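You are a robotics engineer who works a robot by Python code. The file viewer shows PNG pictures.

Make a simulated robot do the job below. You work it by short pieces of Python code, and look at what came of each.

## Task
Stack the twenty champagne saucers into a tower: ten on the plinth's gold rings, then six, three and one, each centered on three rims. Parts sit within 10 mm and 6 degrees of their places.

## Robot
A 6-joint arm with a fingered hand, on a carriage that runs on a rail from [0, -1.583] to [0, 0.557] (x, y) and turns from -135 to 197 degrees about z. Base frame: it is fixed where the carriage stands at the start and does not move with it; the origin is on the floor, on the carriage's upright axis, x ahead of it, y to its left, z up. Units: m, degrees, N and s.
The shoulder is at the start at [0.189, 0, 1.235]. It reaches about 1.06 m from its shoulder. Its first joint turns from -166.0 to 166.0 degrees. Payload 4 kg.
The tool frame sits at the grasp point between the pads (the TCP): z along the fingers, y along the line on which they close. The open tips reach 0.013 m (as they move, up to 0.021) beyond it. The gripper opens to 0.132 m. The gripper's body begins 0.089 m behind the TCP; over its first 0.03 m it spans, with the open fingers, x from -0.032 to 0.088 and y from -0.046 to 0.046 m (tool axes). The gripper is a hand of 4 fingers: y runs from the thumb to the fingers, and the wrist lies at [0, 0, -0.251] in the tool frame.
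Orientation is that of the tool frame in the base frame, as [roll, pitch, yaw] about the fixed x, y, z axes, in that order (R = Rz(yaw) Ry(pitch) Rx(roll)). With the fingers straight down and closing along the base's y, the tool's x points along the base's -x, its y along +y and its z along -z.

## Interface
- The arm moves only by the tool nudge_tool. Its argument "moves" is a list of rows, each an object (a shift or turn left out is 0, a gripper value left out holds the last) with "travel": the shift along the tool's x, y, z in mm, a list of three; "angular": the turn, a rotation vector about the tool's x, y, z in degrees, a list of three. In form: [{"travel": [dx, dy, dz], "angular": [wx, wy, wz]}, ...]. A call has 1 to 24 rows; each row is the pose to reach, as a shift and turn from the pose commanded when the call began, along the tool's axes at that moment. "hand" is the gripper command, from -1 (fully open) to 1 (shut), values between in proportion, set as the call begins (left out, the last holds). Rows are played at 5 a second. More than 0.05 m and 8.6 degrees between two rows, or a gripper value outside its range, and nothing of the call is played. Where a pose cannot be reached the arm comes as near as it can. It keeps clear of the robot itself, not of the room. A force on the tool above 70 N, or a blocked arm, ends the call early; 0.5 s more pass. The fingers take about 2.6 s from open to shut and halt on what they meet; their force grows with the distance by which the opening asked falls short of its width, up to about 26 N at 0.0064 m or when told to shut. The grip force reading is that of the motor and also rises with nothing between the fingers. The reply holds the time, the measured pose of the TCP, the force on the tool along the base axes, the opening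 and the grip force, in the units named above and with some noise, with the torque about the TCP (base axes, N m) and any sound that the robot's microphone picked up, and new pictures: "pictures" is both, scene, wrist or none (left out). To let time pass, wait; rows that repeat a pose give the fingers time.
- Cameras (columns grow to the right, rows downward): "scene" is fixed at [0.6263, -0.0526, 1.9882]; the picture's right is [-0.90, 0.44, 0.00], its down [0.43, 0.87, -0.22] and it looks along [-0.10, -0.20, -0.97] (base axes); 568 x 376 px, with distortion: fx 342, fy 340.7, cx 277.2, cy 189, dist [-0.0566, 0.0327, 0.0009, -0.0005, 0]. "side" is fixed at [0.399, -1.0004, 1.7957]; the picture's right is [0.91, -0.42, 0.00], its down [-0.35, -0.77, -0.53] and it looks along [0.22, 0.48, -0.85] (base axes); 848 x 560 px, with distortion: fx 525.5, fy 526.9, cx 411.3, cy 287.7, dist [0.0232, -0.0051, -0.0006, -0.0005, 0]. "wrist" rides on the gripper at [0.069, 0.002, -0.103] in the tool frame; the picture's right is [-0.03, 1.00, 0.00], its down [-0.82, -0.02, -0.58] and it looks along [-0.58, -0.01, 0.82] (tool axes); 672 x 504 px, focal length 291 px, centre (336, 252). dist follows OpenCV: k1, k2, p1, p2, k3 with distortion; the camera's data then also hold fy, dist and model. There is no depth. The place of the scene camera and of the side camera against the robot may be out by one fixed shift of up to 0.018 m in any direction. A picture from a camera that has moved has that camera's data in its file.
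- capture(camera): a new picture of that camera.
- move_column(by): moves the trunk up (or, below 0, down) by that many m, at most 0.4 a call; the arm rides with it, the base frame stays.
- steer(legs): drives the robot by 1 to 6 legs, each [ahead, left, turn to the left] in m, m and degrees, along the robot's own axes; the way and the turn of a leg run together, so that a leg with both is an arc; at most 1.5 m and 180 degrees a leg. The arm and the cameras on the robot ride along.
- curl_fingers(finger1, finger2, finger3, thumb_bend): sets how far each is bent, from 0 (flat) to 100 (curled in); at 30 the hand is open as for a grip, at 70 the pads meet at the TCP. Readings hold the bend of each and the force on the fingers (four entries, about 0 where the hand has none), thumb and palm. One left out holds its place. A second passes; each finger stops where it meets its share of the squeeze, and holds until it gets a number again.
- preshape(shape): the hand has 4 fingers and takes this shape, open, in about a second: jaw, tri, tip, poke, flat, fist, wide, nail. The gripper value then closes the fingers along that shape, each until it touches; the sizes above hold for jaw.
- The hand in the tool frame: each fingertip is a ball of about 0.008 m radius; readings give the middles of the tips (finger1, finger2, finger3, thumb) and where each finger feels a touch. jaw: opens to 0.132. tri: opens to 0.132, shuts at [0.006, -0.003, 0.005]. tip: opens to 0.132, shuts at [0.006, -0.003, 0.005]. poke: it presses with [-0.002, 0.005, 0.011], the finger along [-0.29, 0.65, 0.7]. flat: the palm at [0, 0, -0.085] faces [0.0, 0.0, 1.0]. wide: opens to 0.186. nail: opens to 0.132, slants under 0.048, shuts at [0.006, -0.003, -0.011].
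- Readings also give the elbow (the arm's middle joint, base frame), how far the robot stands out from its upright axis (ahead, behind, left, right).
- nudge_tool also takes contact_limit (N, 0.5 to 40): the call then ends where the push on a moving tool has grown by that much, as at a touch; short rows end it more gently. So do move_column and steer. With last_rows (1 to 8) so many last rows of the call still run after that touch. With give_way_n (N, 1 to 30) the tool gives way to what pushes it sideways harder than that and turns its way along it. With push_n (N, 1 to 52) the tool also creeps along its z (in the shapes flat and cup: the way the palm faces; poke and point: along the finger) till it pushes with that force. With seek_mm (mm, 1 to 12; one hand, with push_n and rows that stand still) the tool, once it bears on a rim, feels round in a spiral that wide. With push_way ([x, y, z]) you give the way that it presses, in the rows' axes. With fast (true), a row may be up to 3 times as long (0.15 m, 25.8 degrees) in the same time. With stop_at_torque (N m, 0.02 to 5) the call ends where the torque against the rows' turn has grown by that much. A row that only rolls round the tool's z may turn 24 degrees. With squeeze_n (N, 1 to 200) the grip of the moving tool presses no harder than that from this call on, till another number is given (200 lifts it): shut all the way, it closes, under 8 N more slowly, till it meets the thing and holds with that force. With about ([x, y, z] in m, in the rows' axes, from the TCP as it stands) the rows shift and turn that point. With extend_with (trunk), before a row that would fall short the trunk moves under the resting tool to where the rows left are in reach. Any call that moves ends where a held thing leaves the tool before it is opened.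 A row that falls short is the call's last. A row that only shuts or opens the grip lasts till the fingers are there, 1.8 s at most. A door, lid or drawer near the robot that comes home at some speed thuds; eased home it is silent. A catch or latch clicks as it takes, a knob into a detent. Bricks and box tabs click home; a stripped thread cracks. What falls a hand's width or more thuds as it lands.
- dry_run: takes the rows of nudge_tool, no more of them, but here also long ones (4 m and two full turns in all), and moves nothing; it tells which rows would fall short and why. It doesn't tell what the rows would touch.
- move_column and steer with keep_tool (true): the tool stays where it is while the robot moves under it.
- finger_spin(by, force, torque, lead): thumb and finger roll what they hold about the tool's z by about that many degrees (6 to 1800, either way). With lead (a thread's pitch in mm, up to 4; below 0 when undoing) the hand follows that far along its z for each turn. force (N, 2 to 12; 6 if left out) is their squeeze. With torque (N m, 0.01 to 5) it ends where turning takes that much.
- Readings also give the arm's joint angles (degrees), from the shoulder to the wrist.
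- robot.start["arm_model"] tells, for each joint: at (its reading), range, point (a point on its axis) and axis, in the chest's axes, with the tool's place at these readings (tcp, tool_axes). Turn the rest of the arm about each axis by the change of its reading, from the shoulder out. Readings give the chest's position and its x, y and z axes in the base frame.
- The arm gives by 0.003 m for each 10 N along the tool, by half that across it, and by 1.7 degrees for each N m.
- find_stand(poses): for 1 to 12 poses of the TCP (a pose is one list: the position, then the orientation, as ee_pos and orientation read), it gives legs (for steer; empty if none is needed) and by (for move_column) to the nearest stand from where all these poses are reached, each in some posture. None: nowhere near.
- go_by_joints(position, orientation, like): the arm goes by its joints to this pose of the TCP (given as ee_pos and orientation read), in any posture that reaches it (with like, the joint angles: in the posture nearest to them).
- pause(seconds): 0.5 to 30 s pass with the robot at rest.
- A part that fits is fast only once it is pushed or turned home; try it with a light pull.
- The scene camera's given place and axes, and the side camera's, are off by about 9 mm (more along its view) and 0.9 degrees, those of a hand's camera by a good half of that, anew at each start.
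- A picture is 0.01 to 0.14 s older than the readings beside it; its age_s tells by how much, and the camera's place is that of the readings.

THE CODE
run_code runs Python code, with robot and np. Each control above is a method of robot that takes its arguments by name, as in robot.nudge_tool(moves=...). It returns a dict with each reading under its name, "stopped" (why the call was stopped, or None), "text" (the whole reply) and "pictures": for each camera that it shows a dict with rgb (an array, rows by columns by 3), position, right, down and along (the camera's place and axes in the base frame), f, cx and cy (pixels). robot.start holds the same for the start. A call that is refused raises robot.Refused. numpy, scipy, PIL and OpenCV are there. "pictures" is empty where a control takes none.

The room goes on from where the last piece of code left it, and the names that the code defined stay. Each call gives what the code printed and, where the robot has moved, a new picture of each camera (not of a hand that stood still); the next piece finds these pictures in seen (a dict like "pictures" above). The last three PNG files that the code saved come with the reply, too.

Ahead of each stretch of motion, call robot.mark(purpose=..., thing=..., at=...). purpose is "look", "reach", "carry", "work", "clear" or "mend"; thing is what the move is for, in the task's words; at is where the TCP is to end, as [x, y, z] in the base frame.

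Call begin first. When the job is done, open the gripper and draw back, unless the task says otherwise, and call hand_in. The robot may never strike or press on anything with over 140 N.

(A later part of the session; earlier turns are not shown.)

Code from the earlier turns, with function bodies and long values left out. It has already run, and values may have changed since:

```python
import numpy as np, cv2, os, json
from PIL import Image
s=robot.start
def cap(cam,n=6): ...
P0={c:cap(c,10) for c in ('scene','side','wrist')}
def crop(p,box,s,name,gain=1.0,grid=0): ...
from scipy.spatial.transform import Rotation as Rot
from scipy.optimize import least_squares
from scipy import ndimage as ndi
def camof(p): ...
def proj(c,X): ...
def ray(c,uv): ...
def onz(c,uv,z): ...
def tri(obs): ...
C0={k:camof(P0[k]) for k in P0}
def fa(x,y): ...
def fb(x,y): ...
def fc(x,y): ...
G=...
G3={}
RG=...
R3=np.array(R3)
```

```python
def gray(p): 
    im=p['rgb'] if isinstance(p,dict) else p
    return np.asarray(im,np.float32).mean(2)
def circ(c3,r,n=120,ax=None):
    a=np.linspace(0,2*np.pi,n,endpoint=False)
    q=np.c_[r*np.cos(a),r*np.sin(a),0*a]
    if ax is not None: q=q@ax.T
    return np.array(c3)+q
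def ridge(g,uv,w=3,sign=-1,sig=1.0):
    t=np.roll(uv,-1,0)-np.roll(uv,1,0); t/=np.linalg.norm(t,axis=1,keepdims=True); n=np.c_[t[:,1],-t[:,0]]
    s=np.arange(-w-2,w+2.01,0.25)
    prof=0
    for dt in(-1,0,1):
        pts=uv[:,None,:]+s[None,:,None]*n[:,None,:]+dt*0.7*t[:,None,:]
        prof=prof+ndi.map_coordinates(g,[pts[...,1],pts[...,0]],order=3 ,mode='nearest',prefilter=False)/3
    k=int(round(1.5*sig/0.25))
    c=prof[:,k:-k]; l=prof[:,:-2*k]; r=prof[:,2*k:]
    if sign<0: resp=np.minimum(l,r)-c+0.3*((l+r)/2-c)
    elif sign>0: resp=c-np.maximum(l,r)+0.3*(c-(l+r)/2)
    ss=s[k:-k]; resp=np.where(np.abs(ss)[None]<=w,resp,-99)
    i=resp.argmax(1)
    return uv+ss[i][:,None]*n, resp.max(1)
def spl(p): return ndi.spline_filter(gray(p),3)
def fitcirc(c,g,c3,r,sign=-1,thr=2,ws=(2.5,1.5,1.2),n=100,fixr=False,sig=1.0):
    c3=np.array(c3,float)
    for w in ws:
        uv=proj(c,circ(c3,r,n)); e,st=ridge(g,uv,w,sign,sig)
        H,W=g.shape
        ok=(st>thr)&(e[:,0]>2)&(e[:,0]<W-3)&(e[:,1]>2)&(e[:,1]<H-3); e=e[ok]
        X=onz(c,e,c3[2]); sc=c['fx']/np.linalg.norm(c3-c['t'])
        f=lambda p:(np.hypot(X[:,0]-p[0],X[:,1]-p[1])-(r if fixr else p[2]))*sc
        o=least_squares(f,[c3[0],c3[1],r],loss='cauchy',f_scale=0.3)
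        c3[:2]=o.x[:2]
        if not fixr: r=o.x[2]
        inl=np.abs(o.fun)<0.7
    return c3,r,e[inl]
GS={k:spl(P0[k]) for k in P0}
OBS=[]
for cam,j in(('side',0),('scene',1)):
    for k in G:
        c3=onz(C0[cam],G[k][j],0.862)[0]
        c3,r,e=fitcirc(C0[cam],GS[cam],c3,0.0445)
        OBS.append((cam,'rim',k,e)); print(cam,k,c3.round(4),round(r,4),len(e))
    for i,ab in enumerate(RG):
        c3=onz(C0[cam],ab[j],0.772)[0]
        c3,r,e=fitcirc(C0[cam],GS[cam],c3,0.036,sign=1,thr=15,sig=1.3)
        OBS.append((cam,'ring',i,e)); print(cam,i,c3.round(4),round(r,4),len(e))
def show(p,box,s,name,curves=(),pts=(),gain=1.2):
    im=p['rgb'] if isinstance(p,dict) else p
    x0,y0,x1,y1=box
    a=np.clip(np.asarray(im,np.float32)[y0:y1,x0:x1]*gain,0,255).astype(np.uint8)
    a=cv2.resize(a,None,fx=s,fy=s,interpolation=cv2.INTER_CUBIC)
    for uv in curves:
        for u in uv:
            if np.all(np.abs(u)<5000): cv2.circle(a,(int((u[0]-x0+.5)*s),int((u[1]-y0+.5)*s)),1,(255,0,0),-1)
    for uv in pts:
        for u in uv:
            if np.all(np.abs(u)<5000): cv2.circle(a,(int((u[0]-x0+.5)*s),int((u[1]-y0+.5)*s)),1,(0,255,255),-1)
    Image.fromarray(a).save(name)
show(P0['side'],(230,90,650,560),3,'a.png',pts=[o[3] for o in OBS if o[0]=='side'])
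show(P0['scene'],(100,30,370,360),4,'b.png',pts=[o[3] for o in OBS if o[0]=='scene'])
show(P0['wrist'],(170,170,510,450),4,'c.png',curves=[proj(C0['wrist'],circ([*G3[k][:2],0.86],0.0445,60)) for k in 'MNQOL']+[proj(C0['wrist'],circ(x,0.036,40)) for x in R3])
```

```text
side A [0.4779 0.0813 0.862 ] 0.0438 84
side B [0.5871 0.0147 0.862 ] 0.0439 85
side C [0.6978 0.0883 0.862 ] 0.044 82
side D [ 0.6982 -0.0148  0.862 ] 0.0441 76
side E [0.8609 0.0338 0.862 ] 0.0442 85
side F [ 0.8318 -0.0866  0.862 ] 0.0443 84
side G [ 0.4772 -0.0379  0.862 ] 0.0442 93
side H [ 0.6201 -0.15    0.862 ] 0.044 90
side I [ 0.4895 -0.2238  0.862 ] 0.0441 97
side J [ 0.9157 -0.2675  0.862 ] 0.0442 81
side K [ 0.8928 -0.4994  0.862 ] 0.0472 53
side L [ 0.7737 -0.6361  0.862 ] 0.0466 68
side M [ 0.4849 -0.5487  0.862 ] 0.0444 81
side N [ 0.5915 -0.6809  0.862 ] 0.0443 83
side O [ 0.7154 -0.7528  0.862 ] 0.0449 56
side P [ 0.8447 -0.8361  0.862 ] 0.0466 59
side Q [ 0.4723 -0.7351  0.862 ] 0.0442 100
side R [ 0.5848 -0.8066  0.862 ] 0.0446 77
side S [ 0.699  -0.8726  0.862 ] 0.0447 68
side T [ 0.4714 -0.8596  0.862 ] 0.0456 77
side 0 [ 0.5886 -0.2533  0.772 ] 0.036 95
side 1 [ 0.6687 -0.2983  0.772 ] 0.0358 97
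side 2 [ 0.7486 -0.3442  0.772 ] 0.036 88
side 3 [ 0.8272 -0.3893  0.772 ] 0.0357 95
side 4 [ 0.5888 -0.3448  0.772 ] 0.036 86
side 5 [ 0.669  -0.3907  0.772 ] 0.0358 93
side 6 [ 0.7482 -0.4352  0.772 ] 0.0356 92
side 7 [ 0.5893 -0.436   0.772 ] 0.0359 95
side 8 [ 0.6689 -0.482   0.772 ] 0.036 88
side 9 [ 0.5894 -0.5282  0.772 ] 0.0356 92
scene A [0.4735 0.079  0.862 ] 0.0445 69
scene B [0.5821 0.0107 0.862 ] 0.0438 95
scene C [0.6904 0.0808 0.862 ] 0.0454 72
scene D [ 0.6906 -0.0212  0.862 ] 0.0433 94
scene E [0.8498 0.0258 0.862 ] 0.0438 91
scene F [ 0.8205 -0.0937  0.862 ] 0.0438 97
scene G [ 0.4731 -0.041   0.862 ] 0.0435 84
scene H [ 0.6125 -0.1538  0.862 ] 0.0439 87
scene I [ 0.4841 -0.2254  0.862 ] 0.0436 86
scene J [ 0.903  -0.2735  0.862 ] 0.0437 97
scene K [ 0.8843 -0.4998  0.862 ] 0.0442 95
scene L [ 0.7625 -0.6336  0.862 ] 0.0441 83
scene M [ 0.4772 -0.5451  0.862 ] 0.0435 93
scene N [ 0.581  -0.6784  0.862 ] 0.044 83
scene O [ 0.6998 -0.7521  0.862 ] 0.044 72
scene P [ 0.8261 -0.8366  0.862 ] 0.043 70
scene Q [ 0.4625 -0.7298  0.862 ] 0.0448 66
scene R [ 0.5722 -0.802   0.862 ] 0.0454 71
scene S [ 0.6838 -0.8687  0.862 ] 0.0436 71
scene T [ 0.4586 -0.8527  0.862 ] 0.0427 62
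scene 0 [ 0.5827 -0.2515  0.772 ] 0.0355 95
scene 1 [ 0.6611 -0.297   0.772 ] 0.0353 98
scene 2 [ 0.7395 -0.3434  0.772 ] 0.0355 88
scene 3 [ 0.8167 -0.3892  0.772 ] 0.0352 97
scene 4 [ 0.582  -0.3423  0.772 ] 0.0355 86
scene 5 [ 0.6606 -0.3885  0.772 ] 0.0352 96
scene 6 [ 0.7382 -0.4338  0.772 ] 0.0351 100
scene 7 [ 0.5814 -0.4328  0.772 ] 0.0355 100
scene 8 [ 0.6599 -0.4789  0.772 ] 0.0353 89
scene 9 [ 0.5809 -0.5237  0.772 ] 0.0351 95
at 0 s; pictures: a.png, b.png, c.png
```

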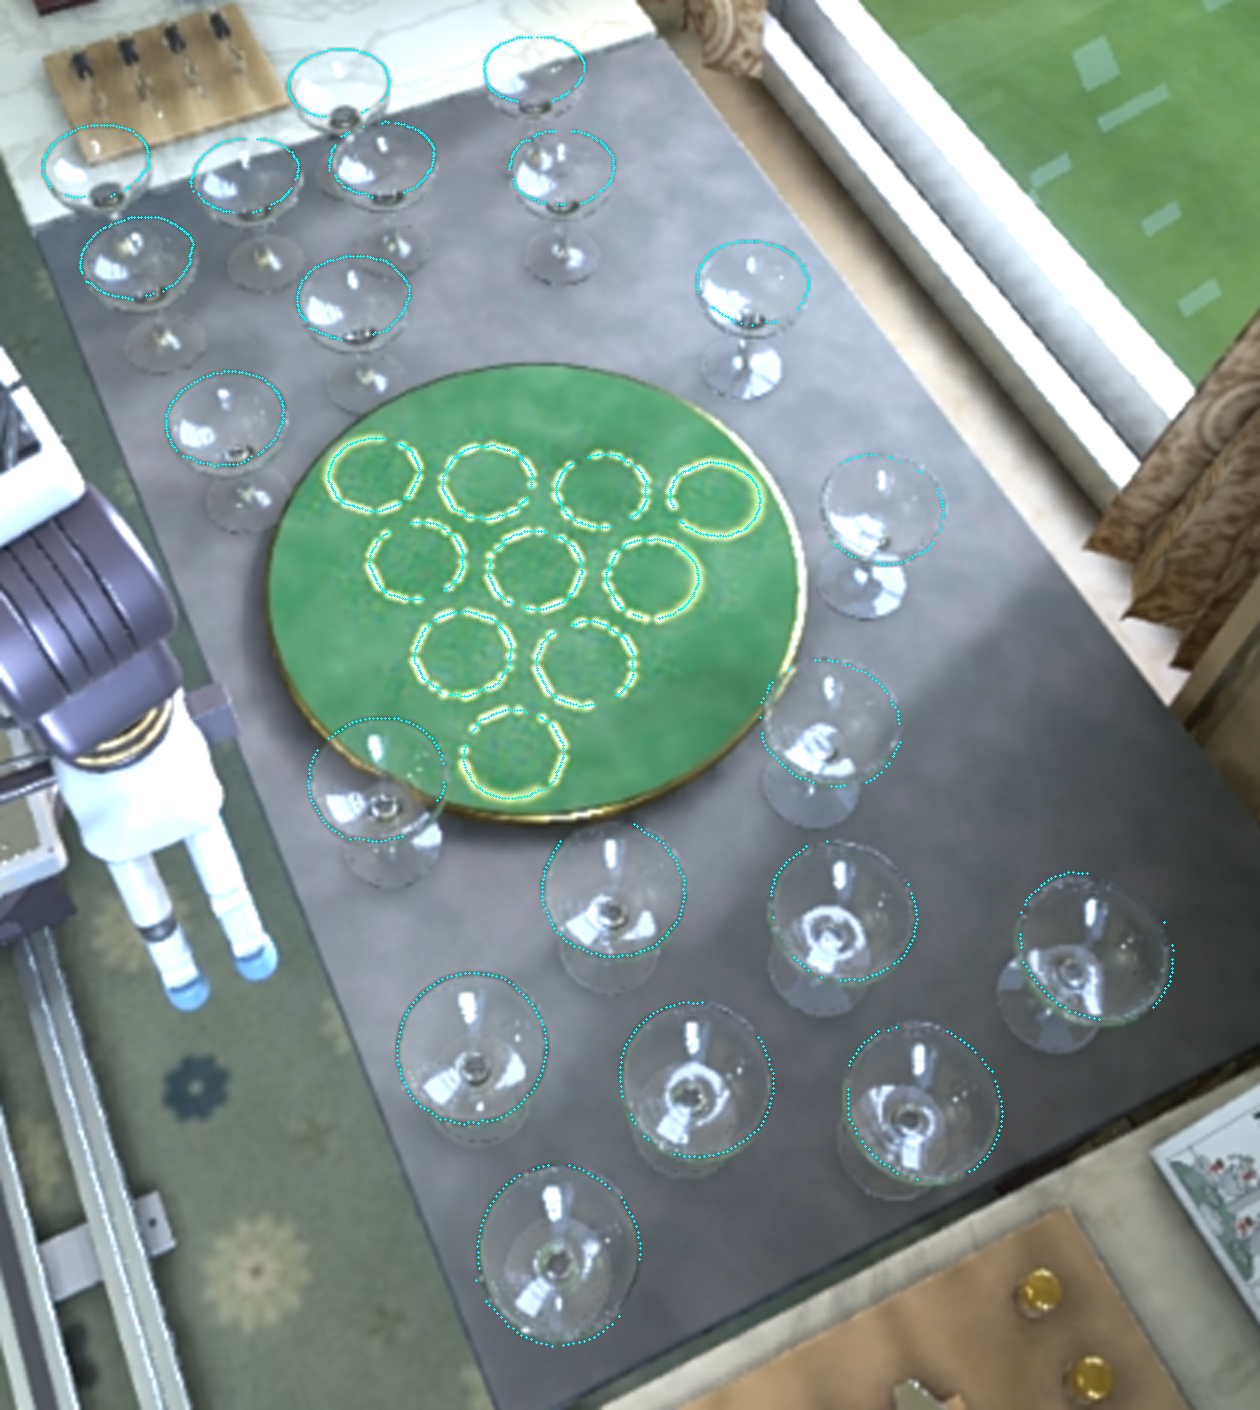

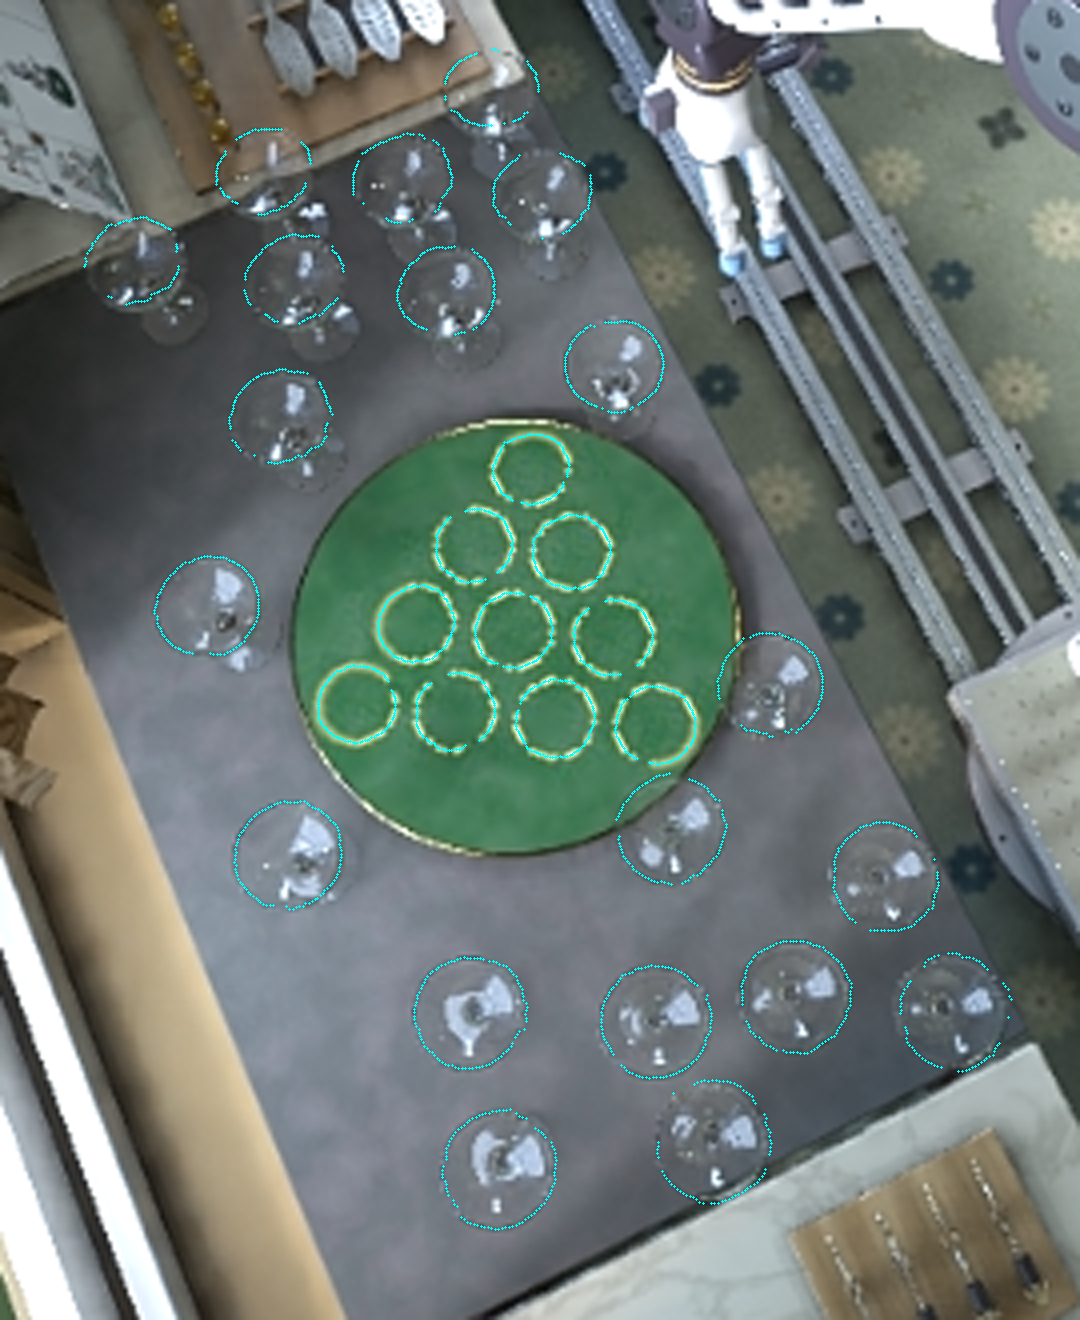

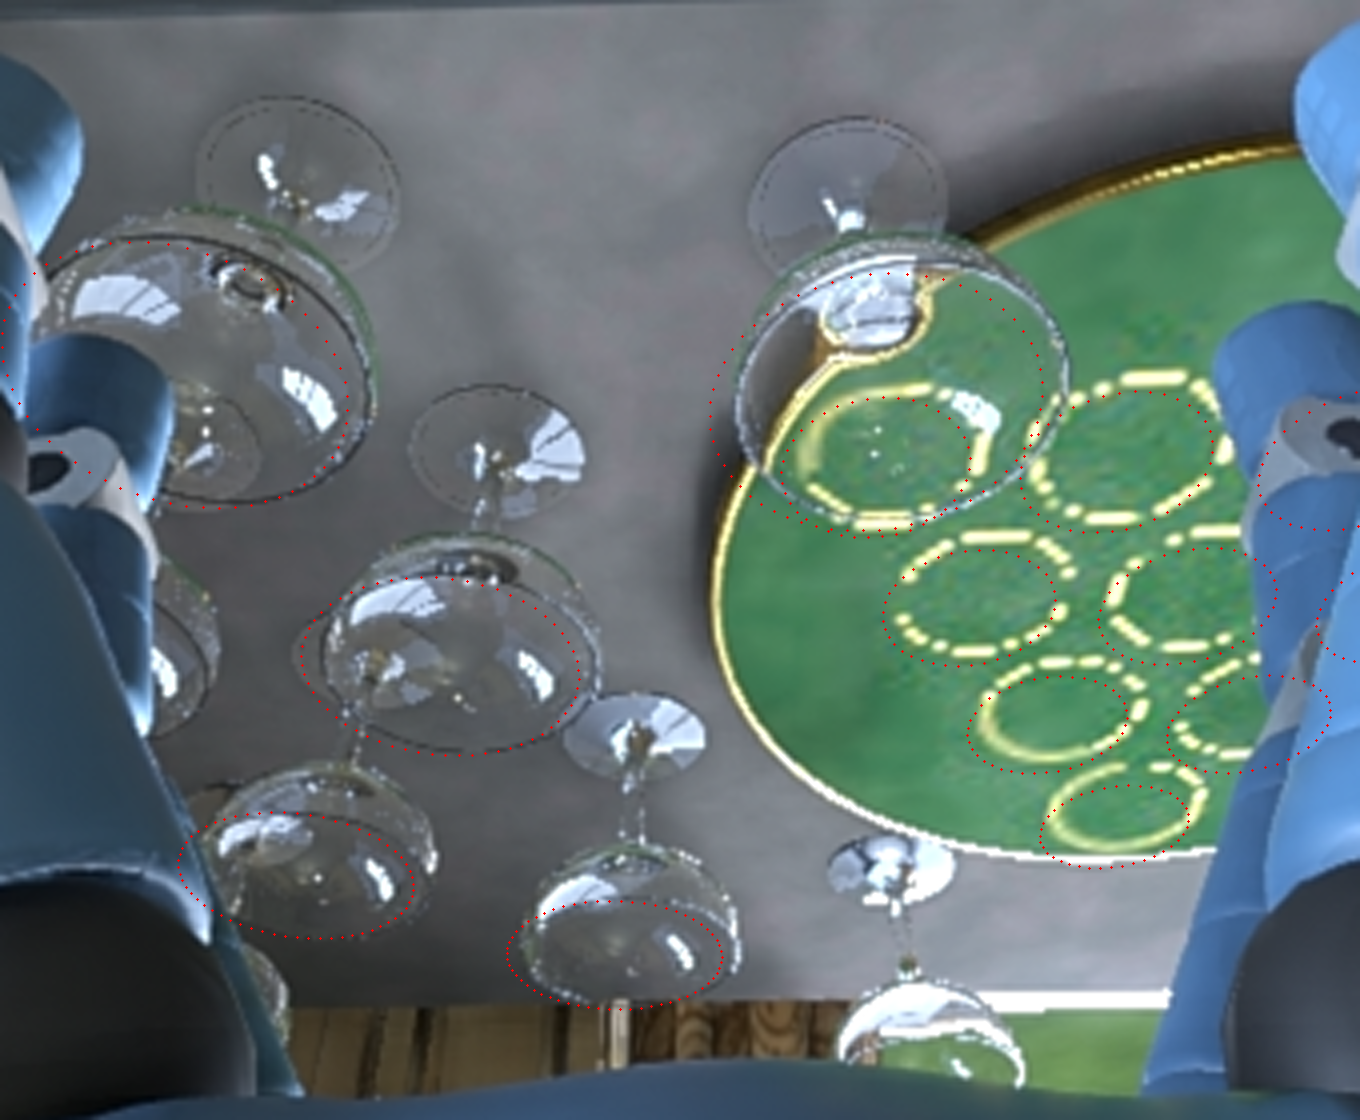

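```python
for i in range(3):
    r=robot.capture(camera='wrist'); p=r['pictures']['wrist']; print(p['position'],p['right'],p['along'],r['text'][:300], r['taken'])
print(P0['wrist']['position'], s['pictures']['wrist']['position'])
cw=C0['wrist']
W0=[]
def fw(x,y):return (170+x/4-.5,170+y/4-.5)
for k,uv in (('M',fw(902,388)),('N',fw(462,662))):
    c3=onz(cw,uv,0.862)[0]
    if k=='M': c3=np.array([*G3[k][:2],0.862])+[-0.003,0.007,0]
    else: c3=np.array([*G3[k][:2],0.862])+[-0.004,0.007,0]
    c3,r,e=fitcirc(cw,GS['wrist'],c3,0.044,ws=(3,2,1.2)); print(k,c3,r,len(e)); W0.append(('rim',k,e))
c3,r,e=fitcirc(cw,GS['wrist'],np.array([*G3['Q'][:2],0.862])+[-0.003,0.007,0],0.044,ws=(3,2,1.2),thr=12); print(c3,r,len(e)); W0.append(('rim','Q',e))
for i in (3,6,8,7,5):
    c3,r,e=fitcirc(cw,GS['wrist'],R3[i]+[-0.008,0.005,0],0.0357,sign=1,thr=30,sig=1.4,ws=(3,2,1.2)); print(i,c3,r,len(e)); W0.append(('ring',i,e))
for k,uv in (('M',fw(848,205)),('N',fw(497,450)),('Q',fw(298,185)),('L',fw(635,735))):
    c3=onz(cw,uv,0.752)[0]
    c3,r,e=fitcirc(cw,GS['wrist'],c3,0.033,ws=(3,2,1.2),thr=4); print(k,c3,r,len(e)); W0.append(('foot',k,e))
show(P0['wrist'],(170,170,510,450),4,'c.png',pts=[o[2] for o in W0])
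tips=np.array(s['fingertips']);Rt=np.diag([-1,1,-1.]);tw=np.array([0.3502,-0.6017,1.0004])+tips@Rt.T
def sph(c,X,r,n=24):
    d=X-c['t'];d/=np.linalg.norm(d);a=np.cross(d,[0,0,1.]);a/=np.linalg.norm(a);b=np.cross(d,a)
    return proj(c,circ(X,r,n,np.c_[a,b,d]))
show(P0['side'],(260,360,340,440),12,'a.png',curves=[sph(C0['side'],x,0.008) for x in tw],gain=1)
show(P0['scene'],(255,50,315,110),16,'b.png',curves=[sph(C0['scene'],x,0.008) for x in tw],gain=1)
```

```text
[ 0.2807 -0.5982  1.1034] [ 0.026   0.9997 -0.0013] [ 0.5778 -0.0161 -0.8161] taken 
[ 0.2807 -0.5982  1.1034] [ 0.026   0.9997 -0.0013] [ 0.5778 -0.0161 -0.8161] taken 
[ 0.2807 -0.5982  1.1034] [ 0.026   0.9997 -0.0013] [ 0.5778 -0.0161 -0.8161] taken 
[ 0.2807 -0.5982  1.1034] [ 0.2807 -0.5982  1.1034]
M [ 0.47813213 -0.5408731   0.862     ] 0.04525719255801622 65
N [ 0.58295917 -0.67268903  0.862     ] 0.04370206829252858 82
[ 0.46469315 -0.72538268  0.862     ] 0.04375444276157963 70
3 [ 0.81030709 -0.39112096  0.77502054] 0.040108675602860154 27
6 [ 0.73100334 -0.43052723  0.77200899] 0.03490808740719334 90
8 [ 0.65503031 -0.4754604   0.77111915] 0.035309652896797626 80
7 [ 0.57804116 -0.42971407  0.76952667] 0.03513403752657965 69
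5 [ 0.65354237 -0.38669349  0.77186673] 0.03495539956277306 57
M [ 0.47700606 -0.54194037  0.752     ] 0.03131933027126693 47
N [ 0.58863891 -0.67148474  0.752     ] 0.03342860587617953 56
Q [ 0.46534691 -0.72766635  0.752     ] 0.03189048091693854 48
L [ 0.77620941 -0.62726961  0.752     ] 0.037092275462151394 78
at 0 s; pictures: c.png, a.png, b.png
```

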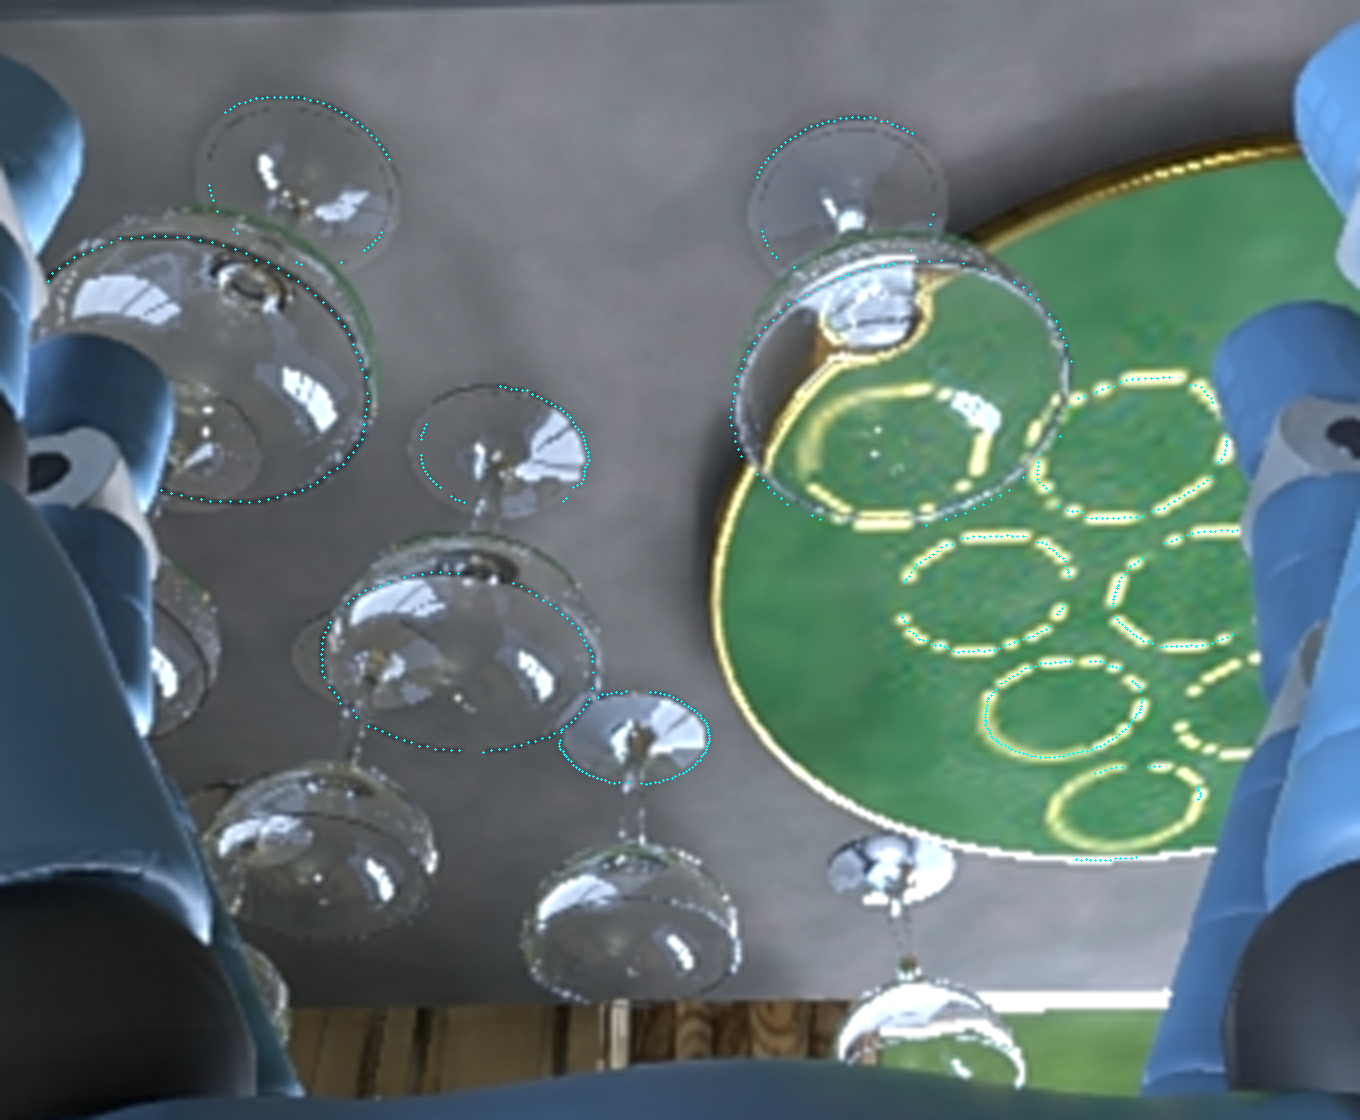

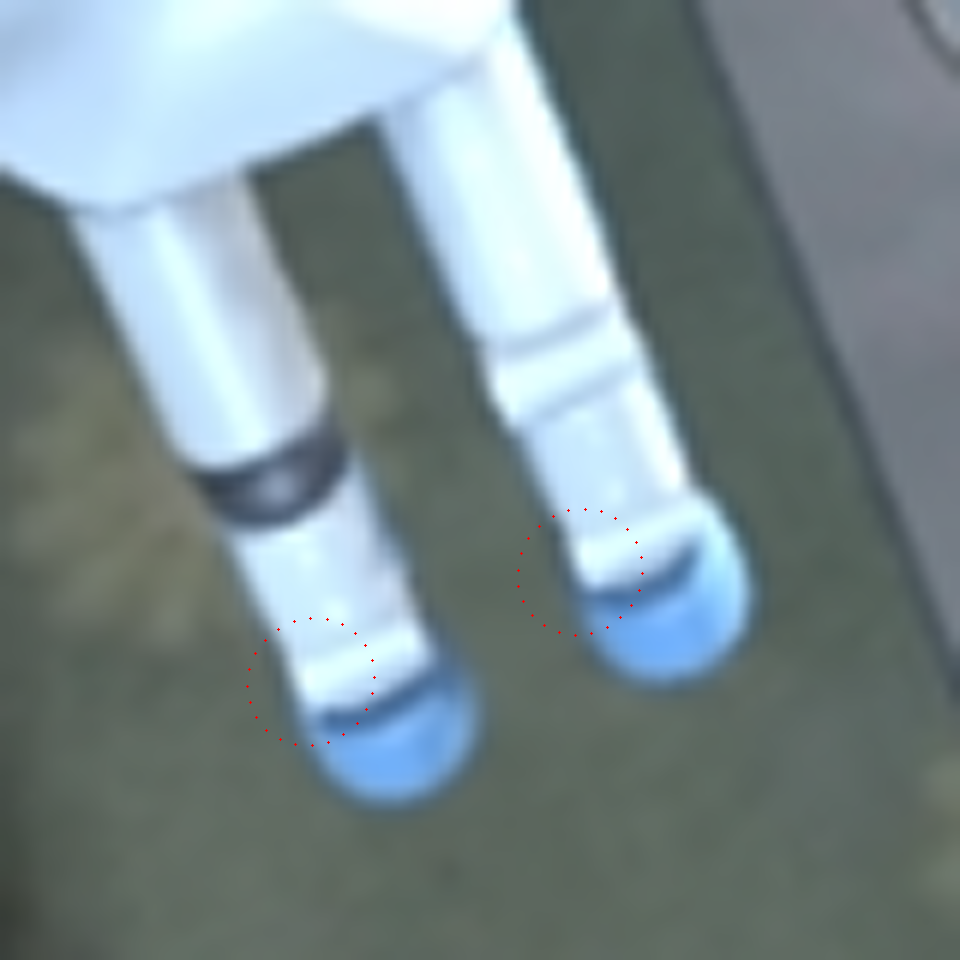

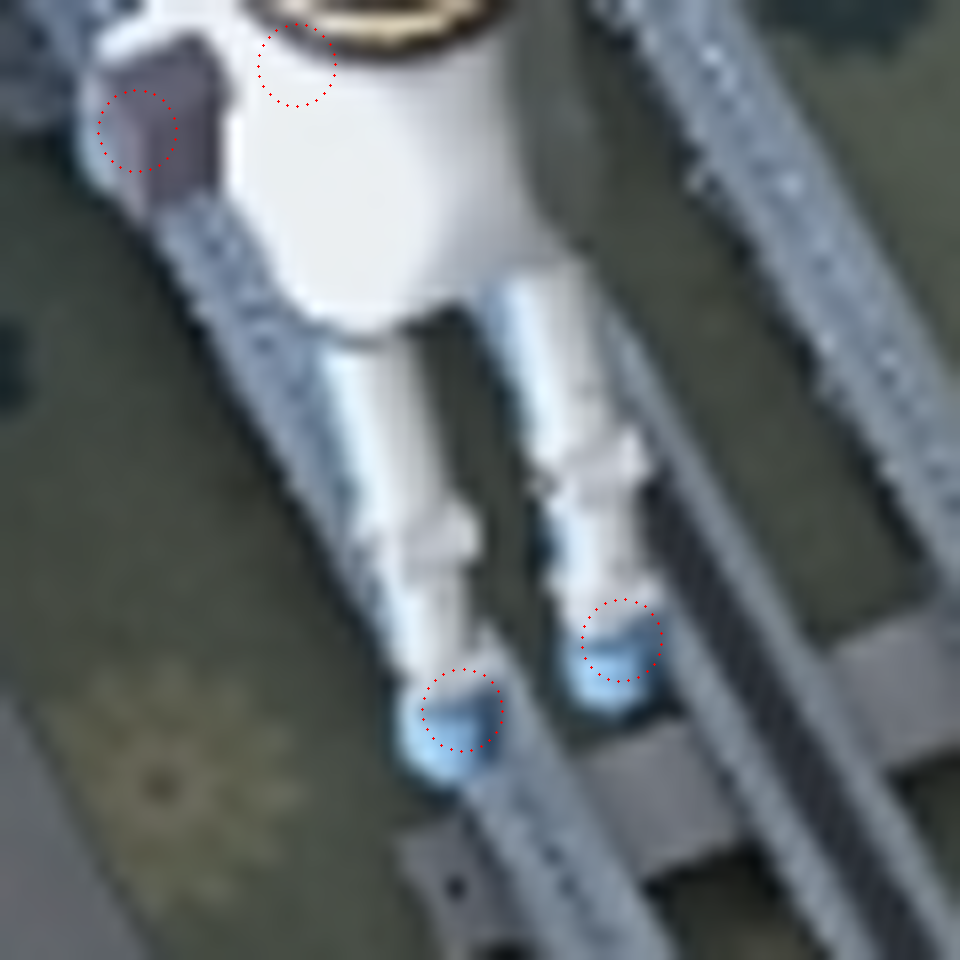

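```python
names=list(G.keys())
# lattice unit coordinates (x,y) in spacings, centre ring 5
h3=np.sqrt(3)/2
LAT=np.array([[-h3,1.5],[0,1],[h3,.5],[2*h3,0],[-h3,.5],[0,0],[h3,-.5],[-h3,-.5],[0,-1],[-h3,-1.5]])
def pert(c,d):
    q=dict(c); q['R']=c['R']@Rot.from_rotvec(d[3:]).as_matrix().T; q['t']=c['t']+d[:3]; return q
def pertw(c,d):   # error in camera frame
    q=dict(c); q['R']=Rot.from_rotvec(d[3:]).as_matrix()@c['R']; q['t']=c['t']+c['R'].T@d[:3]; return q
VIEWS={'side':C0['side'],'scene':C0['scene'],'w0':C0['wrist']}
OB=[o for o in OBS if not(o[0]=='side' and o[2] in ('K','L','P','O','T'))]
# bright rims in the side picture
for k in 'KLPOT':
    c3=onz(C0['side'],G[k][0],0.862)[0]
    c3,r,e=fitcirc(C0['side'],GS['side'],c3,0.0445,sign=1,thr=3,ws=(1.5,1.2)); print(k,c3.round(4),round(r,4),len(e)); OB.append(('side','rimb',k,e))
OB+=[('w0',)+o for o in W0 if (o[0]=='ring' and o[1]!=3) or (o[0]=='rim' and o[1]!='M')]
OB+=[('w0','rimb','M',W0[0][2])]
PT=[('side',tw[3],(260+390/12-.5,360+715/12-.5),1.2),('side',tw[2],(260+665/12-.5,360+600/12-.5),1.2),
    ('scene',tw[0],(255+610/16-.5,50+665/16-.5),0.8),('scene',tw[1],(255+453/16-.5,50+730/16-.5),0.8)]
def unpack(x):
    d=dict(side=x[0:6],scene=x[6:12],w=x[12:18],sh=x[18:21],zr=x[21],rr=x[22],lc=x[23:25],la=x[25],ls=x[26],zp=x[27],rg=x[28],g=x[29:69].reshape(20,2))
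    d['wv']=x[69:].reshape(-1,6); return d
def latt(d,u=LAT):
    a=d['la'];return d['lc']+d['ls']*np.atleast_2d(u)@np.array([[np.cos(a),np.sin(a)],[-np.sin(a),np.cos(a)]])
def getcams(d):
    cs={};wi=0
    for v,c in VIEWS.items():
        if v in('side','scene'): cs[v]=pert(c,d[v]+np.r_[d['sh'],0,0,0])
        else: cs[v]=pert(pertw(c,d['w']),d['wv'][wi]); wi+=1
    return cs
def cres(c,e,c3,r):
    X=onz(c,e,c3[2]); v=X[:,:2]-c3[:2]; n=np.linalg.norm(v,axis=1)
    Y=np.c_[c3[:2]+v/n[:,None]*r,X[:,2]]; T=Y+1e-4*np.c_[-v[:,1]/n,v[:,0]/n,0*n]
    a=proj(c,Y);t=proj(c,T)-a;t/=np.linalg.norm(t,axis=1,keepdims=True)
    return (e-a)[:,0]*t[:,1]-(e-a)[:,1]*t[:,0]
def resid(x,det=False):
    d=unpack(x);cs=getcams(d);L=latt(d);out=[];D=[]
    for v,kind,k,e in OB:
        if kind=='ring': r=cres(cs[v],e,np.r_[L[k],d['zp']],d['rg'])
        else: r=cres(cs[v],e,np.r_[d['g'][names.index(k)],d['zr']],d['rr'])
        if kind=='rimb': r=(r-np.median(r))*0.5
        D.append((v,kind,k,round(float(np.sqrt(np.mean(r**2))),2)))
        r=np.sign(r)*0.5*np.sqrt(np.log1p((r/0.5)**2))
        out.append(r/0.3*np.sqrt(8/max(len(e),30)))
    for v,X,uv,sg in PT: out.append((proj(cs[v],X)[0]-uv)/sg)
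    for v in('side','scene'): out+= [d[v][:3]/0.007,d[v][3:]/np.radians(0.6)]
    out+=[d['sh']/0.009,d['w'][:3]/0.004,d['w'][3:]/np.radians(0.4),(d['wv'][:,:3]/0.0005).ravel(),(d['wv'][:,3:]/np.radians(0.08)).ravel()]
    if det: return D
    return np.concatenate(out)
X0=np.r_[np.zeros(21),0.862,0.044,0.664,-0.39,0,0.0915,0.772,0.0355,np.array([G3[k][:2] for k in names]).ravel(),np.zeros(6)]
def solve(x):
    nw=len(VIEWS)-2; x=np.r_[x,np.zeros(69+6*nw-len(x))]
    o=least_squares(resid,x,x_scale=0.003,max_nfev=30,method='lm' if False else 'trf')
    sd=np.sqrt(np.diag(np.linalg.inv(o.jac.T@o.jac)))
    d=unpack(o.x);S=unpack(sd)
    for k in('side','scene','w','sh','zr','rr','lc','la','ls','zp','rg'): print(k,np.round(d[k],4),'+-',np.round(S[k],4))
    print('cost',o.cost)
    return o.x
X1=solve(X0); D=unpack(X1); CS=getcams(D)
print({k:D['g'][i].round(4).tolist() for i,k in enumerate(names)})
print([r for r in resid(X1,True) if r[3]>0.45])
print([(proj(CS[v],X)[0]-uv).round(1) for v,X,uv,sg in PT])
```

```text
K [ 0.9    -0.5012  0.862 ] 0.0446 49
L [ 0.7788 -0.6314  0.862 ] 0.0438 65
P [ 0.8394 -0.8375  0.862 ] 0.0439 68
O [ 0.7153 -0.7529  0.862 ] 0.0417 66
T [ 0.4718 -0.8584  0.862 ] 0.042 77
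side [-0.004   0.0061 -0.0087  0.0042  0.006   0.0004] +- [0.0049 0.0053 0.0045 0.0012 0.0012 0.0044]
scene [ 0.004  -0.0044  0.0069  0.0039  0.0095  0.0076] +- [0.0051 0.0055 0.005  0.0018 0.0022 0.0045]
w [-0.0038  0.0003 -0.0054  0.0006 -0.0058 -0.0024] +- [0.0014 0.0018 0.0021 0.0022 0.0031 0.0038]
sh [-0.0001  0.0027 -0.0029] +- [0.0046 0.0045 0.0067]
zr 0.8675 +- 0.0023
rr 0.0436 +- 0.0003
lc [ 0.655  -0.3847] +- [0.0026 0.0024]
la 0.0017 +- 0.0045
ls 0.0906 +- 0.0006
zp 0.7741 +- 0.0026
rg 0.0354 +- 0.0002
cost 194.11757334640185
{'A': [0.4666, 0.0794], 'B': [0.5746, 0.0127], 'C': [0.683, 0.0848], 'D': [0.6834, -0.0178], 'E': [0.8427, 0.0299], 'F': [0.814, -0.0893], 'G': [0.4662, -0.0392], 'H': [0.6067, -0.1508], 'I': [0.4784, -0.2233], 'J': [0.8965, -0.2678], 'K': [0.8802, -0.4948], 'L': [0.761, -0.6264], 'M': [0.4741, -0.5432], 'N': [0.5787, -0.6741], 'O': [0.699, -0.7453], 'P': [0.8215, -0.828], 'Q': [0.461, -0.7269], 'R': [0.5717, -0.7973], 'S': [0.6835, -0.8623], 'T': [0.4602, -0.8484]}
[('scene', 'rim', 'A', 0.55), ('scene', 'rim', 'C', 0.69), ('scene', 'rim', 'K', 0.47), ('scene', 'rim', 'P', 0.63), ('scene', 'rim', 'R', 0.56), ('scene', 'rim', 'T', 0.56), ('side', 'rimb', 'K', 0.48)]
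[array([ 0.1, -0.3]), array([-0.1, -0. ]), array([ 0.2, -0.5]), array([ 0. , -0.4])]
at 0 s; pictures: none, as the robot has not moved
```

```python
def Ryaw(psi): # fingers down, tool x at azimuth psi
    a=np.radians(psi); return np.array([[np.cos(a),np.sin(a),0],[np.sin(a),-np.cos(a),0],[0,0,-1.]])
def Rof(r): return Rot.from_euler('xyz',r['orientation'],degrees=True).as_matrix()
ST=dict(p=np.array([0.3505,-0.6015,1.0003]),psi=180.0)
LOG=[]
def rows_from(poses):
    R0=Ryaw(ST['psi']);out=[]
    for p,psi in poses:
        out.append(dict(travel=(R0.T@(np.array(p)-ST['p'])*1000).round(2).tolist(),angular=[0,0,round(-(psi-ST['psi']),3)]))
    return out
def blend(pts,rad):
    pts=[np.array(p,float) for p in pts]; out=[pts[0]]
    for i in range(1,len(pts)-1):
        a,b,c=pts[i-1:i+2]; r=rad[i-1] if hasattr(rad,'__len__') else rad
        la,lc=np.linalg.norm(a-b),np.linalg.norm(c-b)
        ra=min(r,la*(0.5 if i>1 else 1)); rc=min(r,lc*(0.5 if i<len(pts)-2 else 1))
        p0=b+(a-b)/la*ra;p2=b+(c-b)/lc*rc
        for t in np.linspace(0,1,15): out.append((1-t)**2*p0+2*t*(1-t)*b+t*t*p2)
    out.append(pts[-1]); return np.array(out)
def plan(way,psi,step=0.04,rad=0.04,turn=(0.15,0.9),nmin=3):
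    P=blend([ST['p']]+list(way),rad); S=np.r_[0,np.cumsum(np.linalg.norm(np.diff(P,axis=0),axis=1))]; L=S[-1]
    for n in range(nmin,25):
        t=(np.arange(n)+.5)/n; na=min(3.5/n,0.5)
        v=np.minimum(1,np.minimum(t,1-t)/na); u=np.cumsum(v)/v.sum()
        w=np.clip((u-turn[0])/(turn[1]-turn[0]),0,1); w=0.6*w+0.4*w*w*(3-2*w)
        ps=ST['psi']+(psi-ST['psi'])*w
        if np.diff(np.r_[0,u]).max()*L<=step and np.abs(np.diff(np.r_[ST['psi'],ps])).max()<=8.2: break
    assert np.diff(np.r_[0,u]).max()*L<=0.0495 and np.abs(np.diff(np.r_[ST['psi'],ps])).max()<=8.5,'too long'
    return [(np.array([np.interp(x*L,S,P[:,j]) for j in range(3)]),q) for x,q in zip(u,ps)]
def hv(w): return float(np.clip(1-w/0.066,-1,1))
def brief(r):
    R=Rof(r); e=Rot.from_matrix(R@Ryaw(ST['psi']).T).as_rotvec(degrees=True)
    print('t',r['time_s'],'stop',r['stopped'],'pos',r['ee_pos'],'err mm',((np.array(r['ee_pos'])-ST['p'])*1000).round(1),'rot',e.round(2),'F',r['wrist_force'],'w',r['grip_width'],r['grip_force'],'ff',r['finger forces'])
def run(poses,**kw):
    global LAST
    r=robot.nudge_tool(moves=rows_from(poses),**kw); LAST=r
    if r['stopped'] is None: ST['p']=np.array(poses[-1][0]);ST['psi']=poses[-1][1]
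    else:
        ST['p']=np.array(r['ee_pos']); R=Rof(r); a=np.degrees(np.arctan2(R[1,0],R[0,0])); ST['psi']+= (a-ST['psi']+180)%360-180
    LOG.append((dict(ST),{k:v for k,v in r.items() if k!='pictures'})); brief(r); return r
GP={k:D['g'][i].copy() for i,k in enumerate(names)}
print('table corners',onz(CS['side'],[(449,101),(690,421),(241,166),(396,560)],0.755).round(3))
print('curtain foot',onz(CS['side'],[(592,272),(620,312),(450,100),(484,115)],0.755).round(3))
print('card',tri([(CS['side'],(613,474)),(CS['scene'],(132,86))]),tri([(CS['side'],(752,392)),(CS['scene'],(59,65))]))
tg=np.r_[GP['M'],D['zr']+0.05]
pl=plan([[0.44,-0.56,0.97],tg],170)
print(len(pl), robot.dry_run(moves=rows_from(pl))['text'])
```

```text
table corners [[ 1.031  0.149  0.755]
 [ 1.029 -0.912  0.755]
 [ 0.401  0.149  0.755]
 [ 0.402 -0.895  0.755]]
curtain foot [[ 1.061 -0.536  0.755]
 [ 1.055 -0.652  0.755]
 [ 1.035  0.152  0.755]
 [ 1.095  0.051  0.755]]
card (array([ 0.82904773, -0.93426627,  0.76538941]), [array([ 1.51515218, -0.27169668]), array([0.73673776, 0.04746278])]) (array([ 0.9804705 , -0.93482138,  1.01641547]), [array([-1.36503034,  0.27543673]), array([-0.65388346, -0.15508346])])
8 every row is in reach
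fingertips at the last pose, as now bent (base frame): [[0.469, -0.467, 0.913], [0.505, -0.474, 0.913], [0.479, -0.619, 0.913], [0.444, -0.613, 0.913]]
at 0 s; pictures: scene, wrist, side
```

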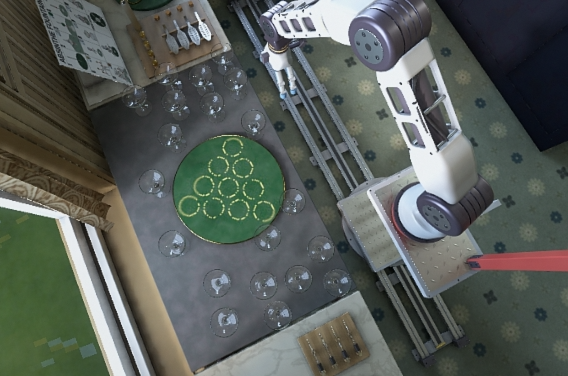

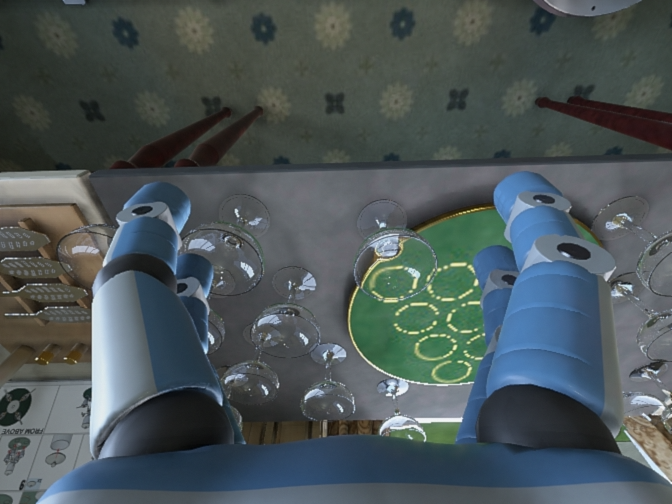

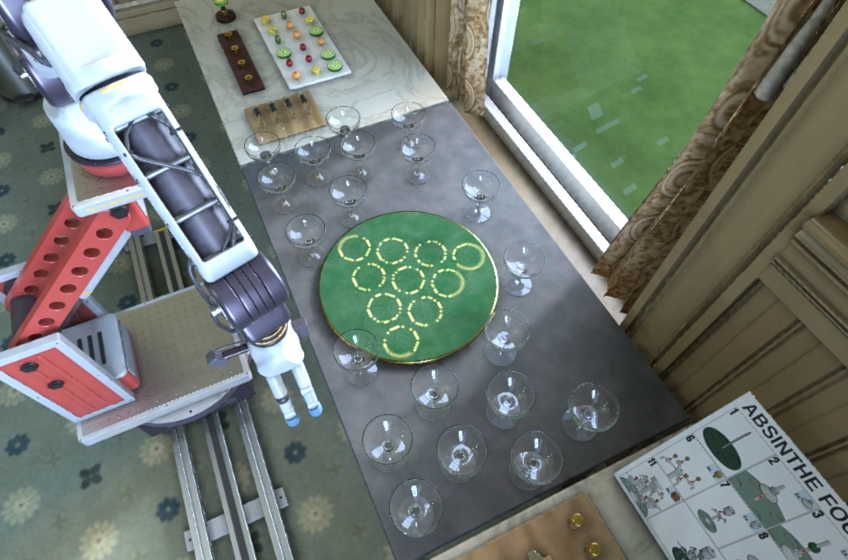

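```python
robot.mark(purpose='reach',thing='champagne saucer',at=[*GP['M'].round(3),0.865])
r=run(pl,hand=hv(0.106))
print(r['text'])
PW=cap('wrist',4); print(PW['position'],PW['right'],PW['along'])
def wcam(p): return pertw(camof(p),D['w'])
c=wcam(PW)
show(PW,(150,80,520,400),3,'a.png',curves=[proj(c,circ([*GP['M'],D['zr']],D['rr'],60)),proj(c,circ([*GP['M'],0.757],0.033,60))])
```

```text
t 2.0 stop None pos [0.4753, -0.5441, 0.9167] err mm [ 1.2 -0.9 -0.8] rot [-0.2   0.03  0.4 ] F [0.1, 0.1, 0.3] w 0.1041 0.1 ff [0.0, 0.0, 0.0, 0.1, 0.0, 0.1]
time_s: 2.0
ee_pos: [0.4753, -0.5441, 0.9167]
orientation: [-179.8, 0.0, 170.4]
wrist_force: [0.1, 0.1, 0.3]
moment: [0.04, 0.02, 0.01]
grip_width: 0.1041
grip_force: 0.1
shape: jaw
bend: [38.0, 38.0, 38.0, 39.0]
finger forces: [0.0, 0.0, 0.0, 0.1, 0.0, 0.1]
fingertips: [[0.018, 0.0614, 0.0053], [-0.0183, 0.0618, 0.0051], [-0.0179, -0.0611, 0.0051], [0.0177, -0.0618, 0.005]]
joint angles: [62.3, 53.6, 0.0, 91.4, -0.1, 34.7, -142.5]
elbow: [0.3575, -0.3227, 1.4544]
joints allow a turn about the tool's z of: [310.0, -30.0]
trunk travel left (down, up): [-0.549, 0.079]
robot x, y, heading: [0.0, -0.0, 0.2]
stands out: [0.533, 0.3, 0.787, 1.813]
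chest position: [0.1889, -0.0, 1.2343]
chest axes: [[1.0, 0.0, 0.0], [0.0, 1.0, 0.0], [0.0, 0.0, 1.0]]
[ 0.4055 -0.5285  1.0201] [ 0.1948  0.9809 -0.0014] [ 0.5673 -0.1139 -0.8155]
at 2 s; pictures: scene, wrist, side, a.png
```

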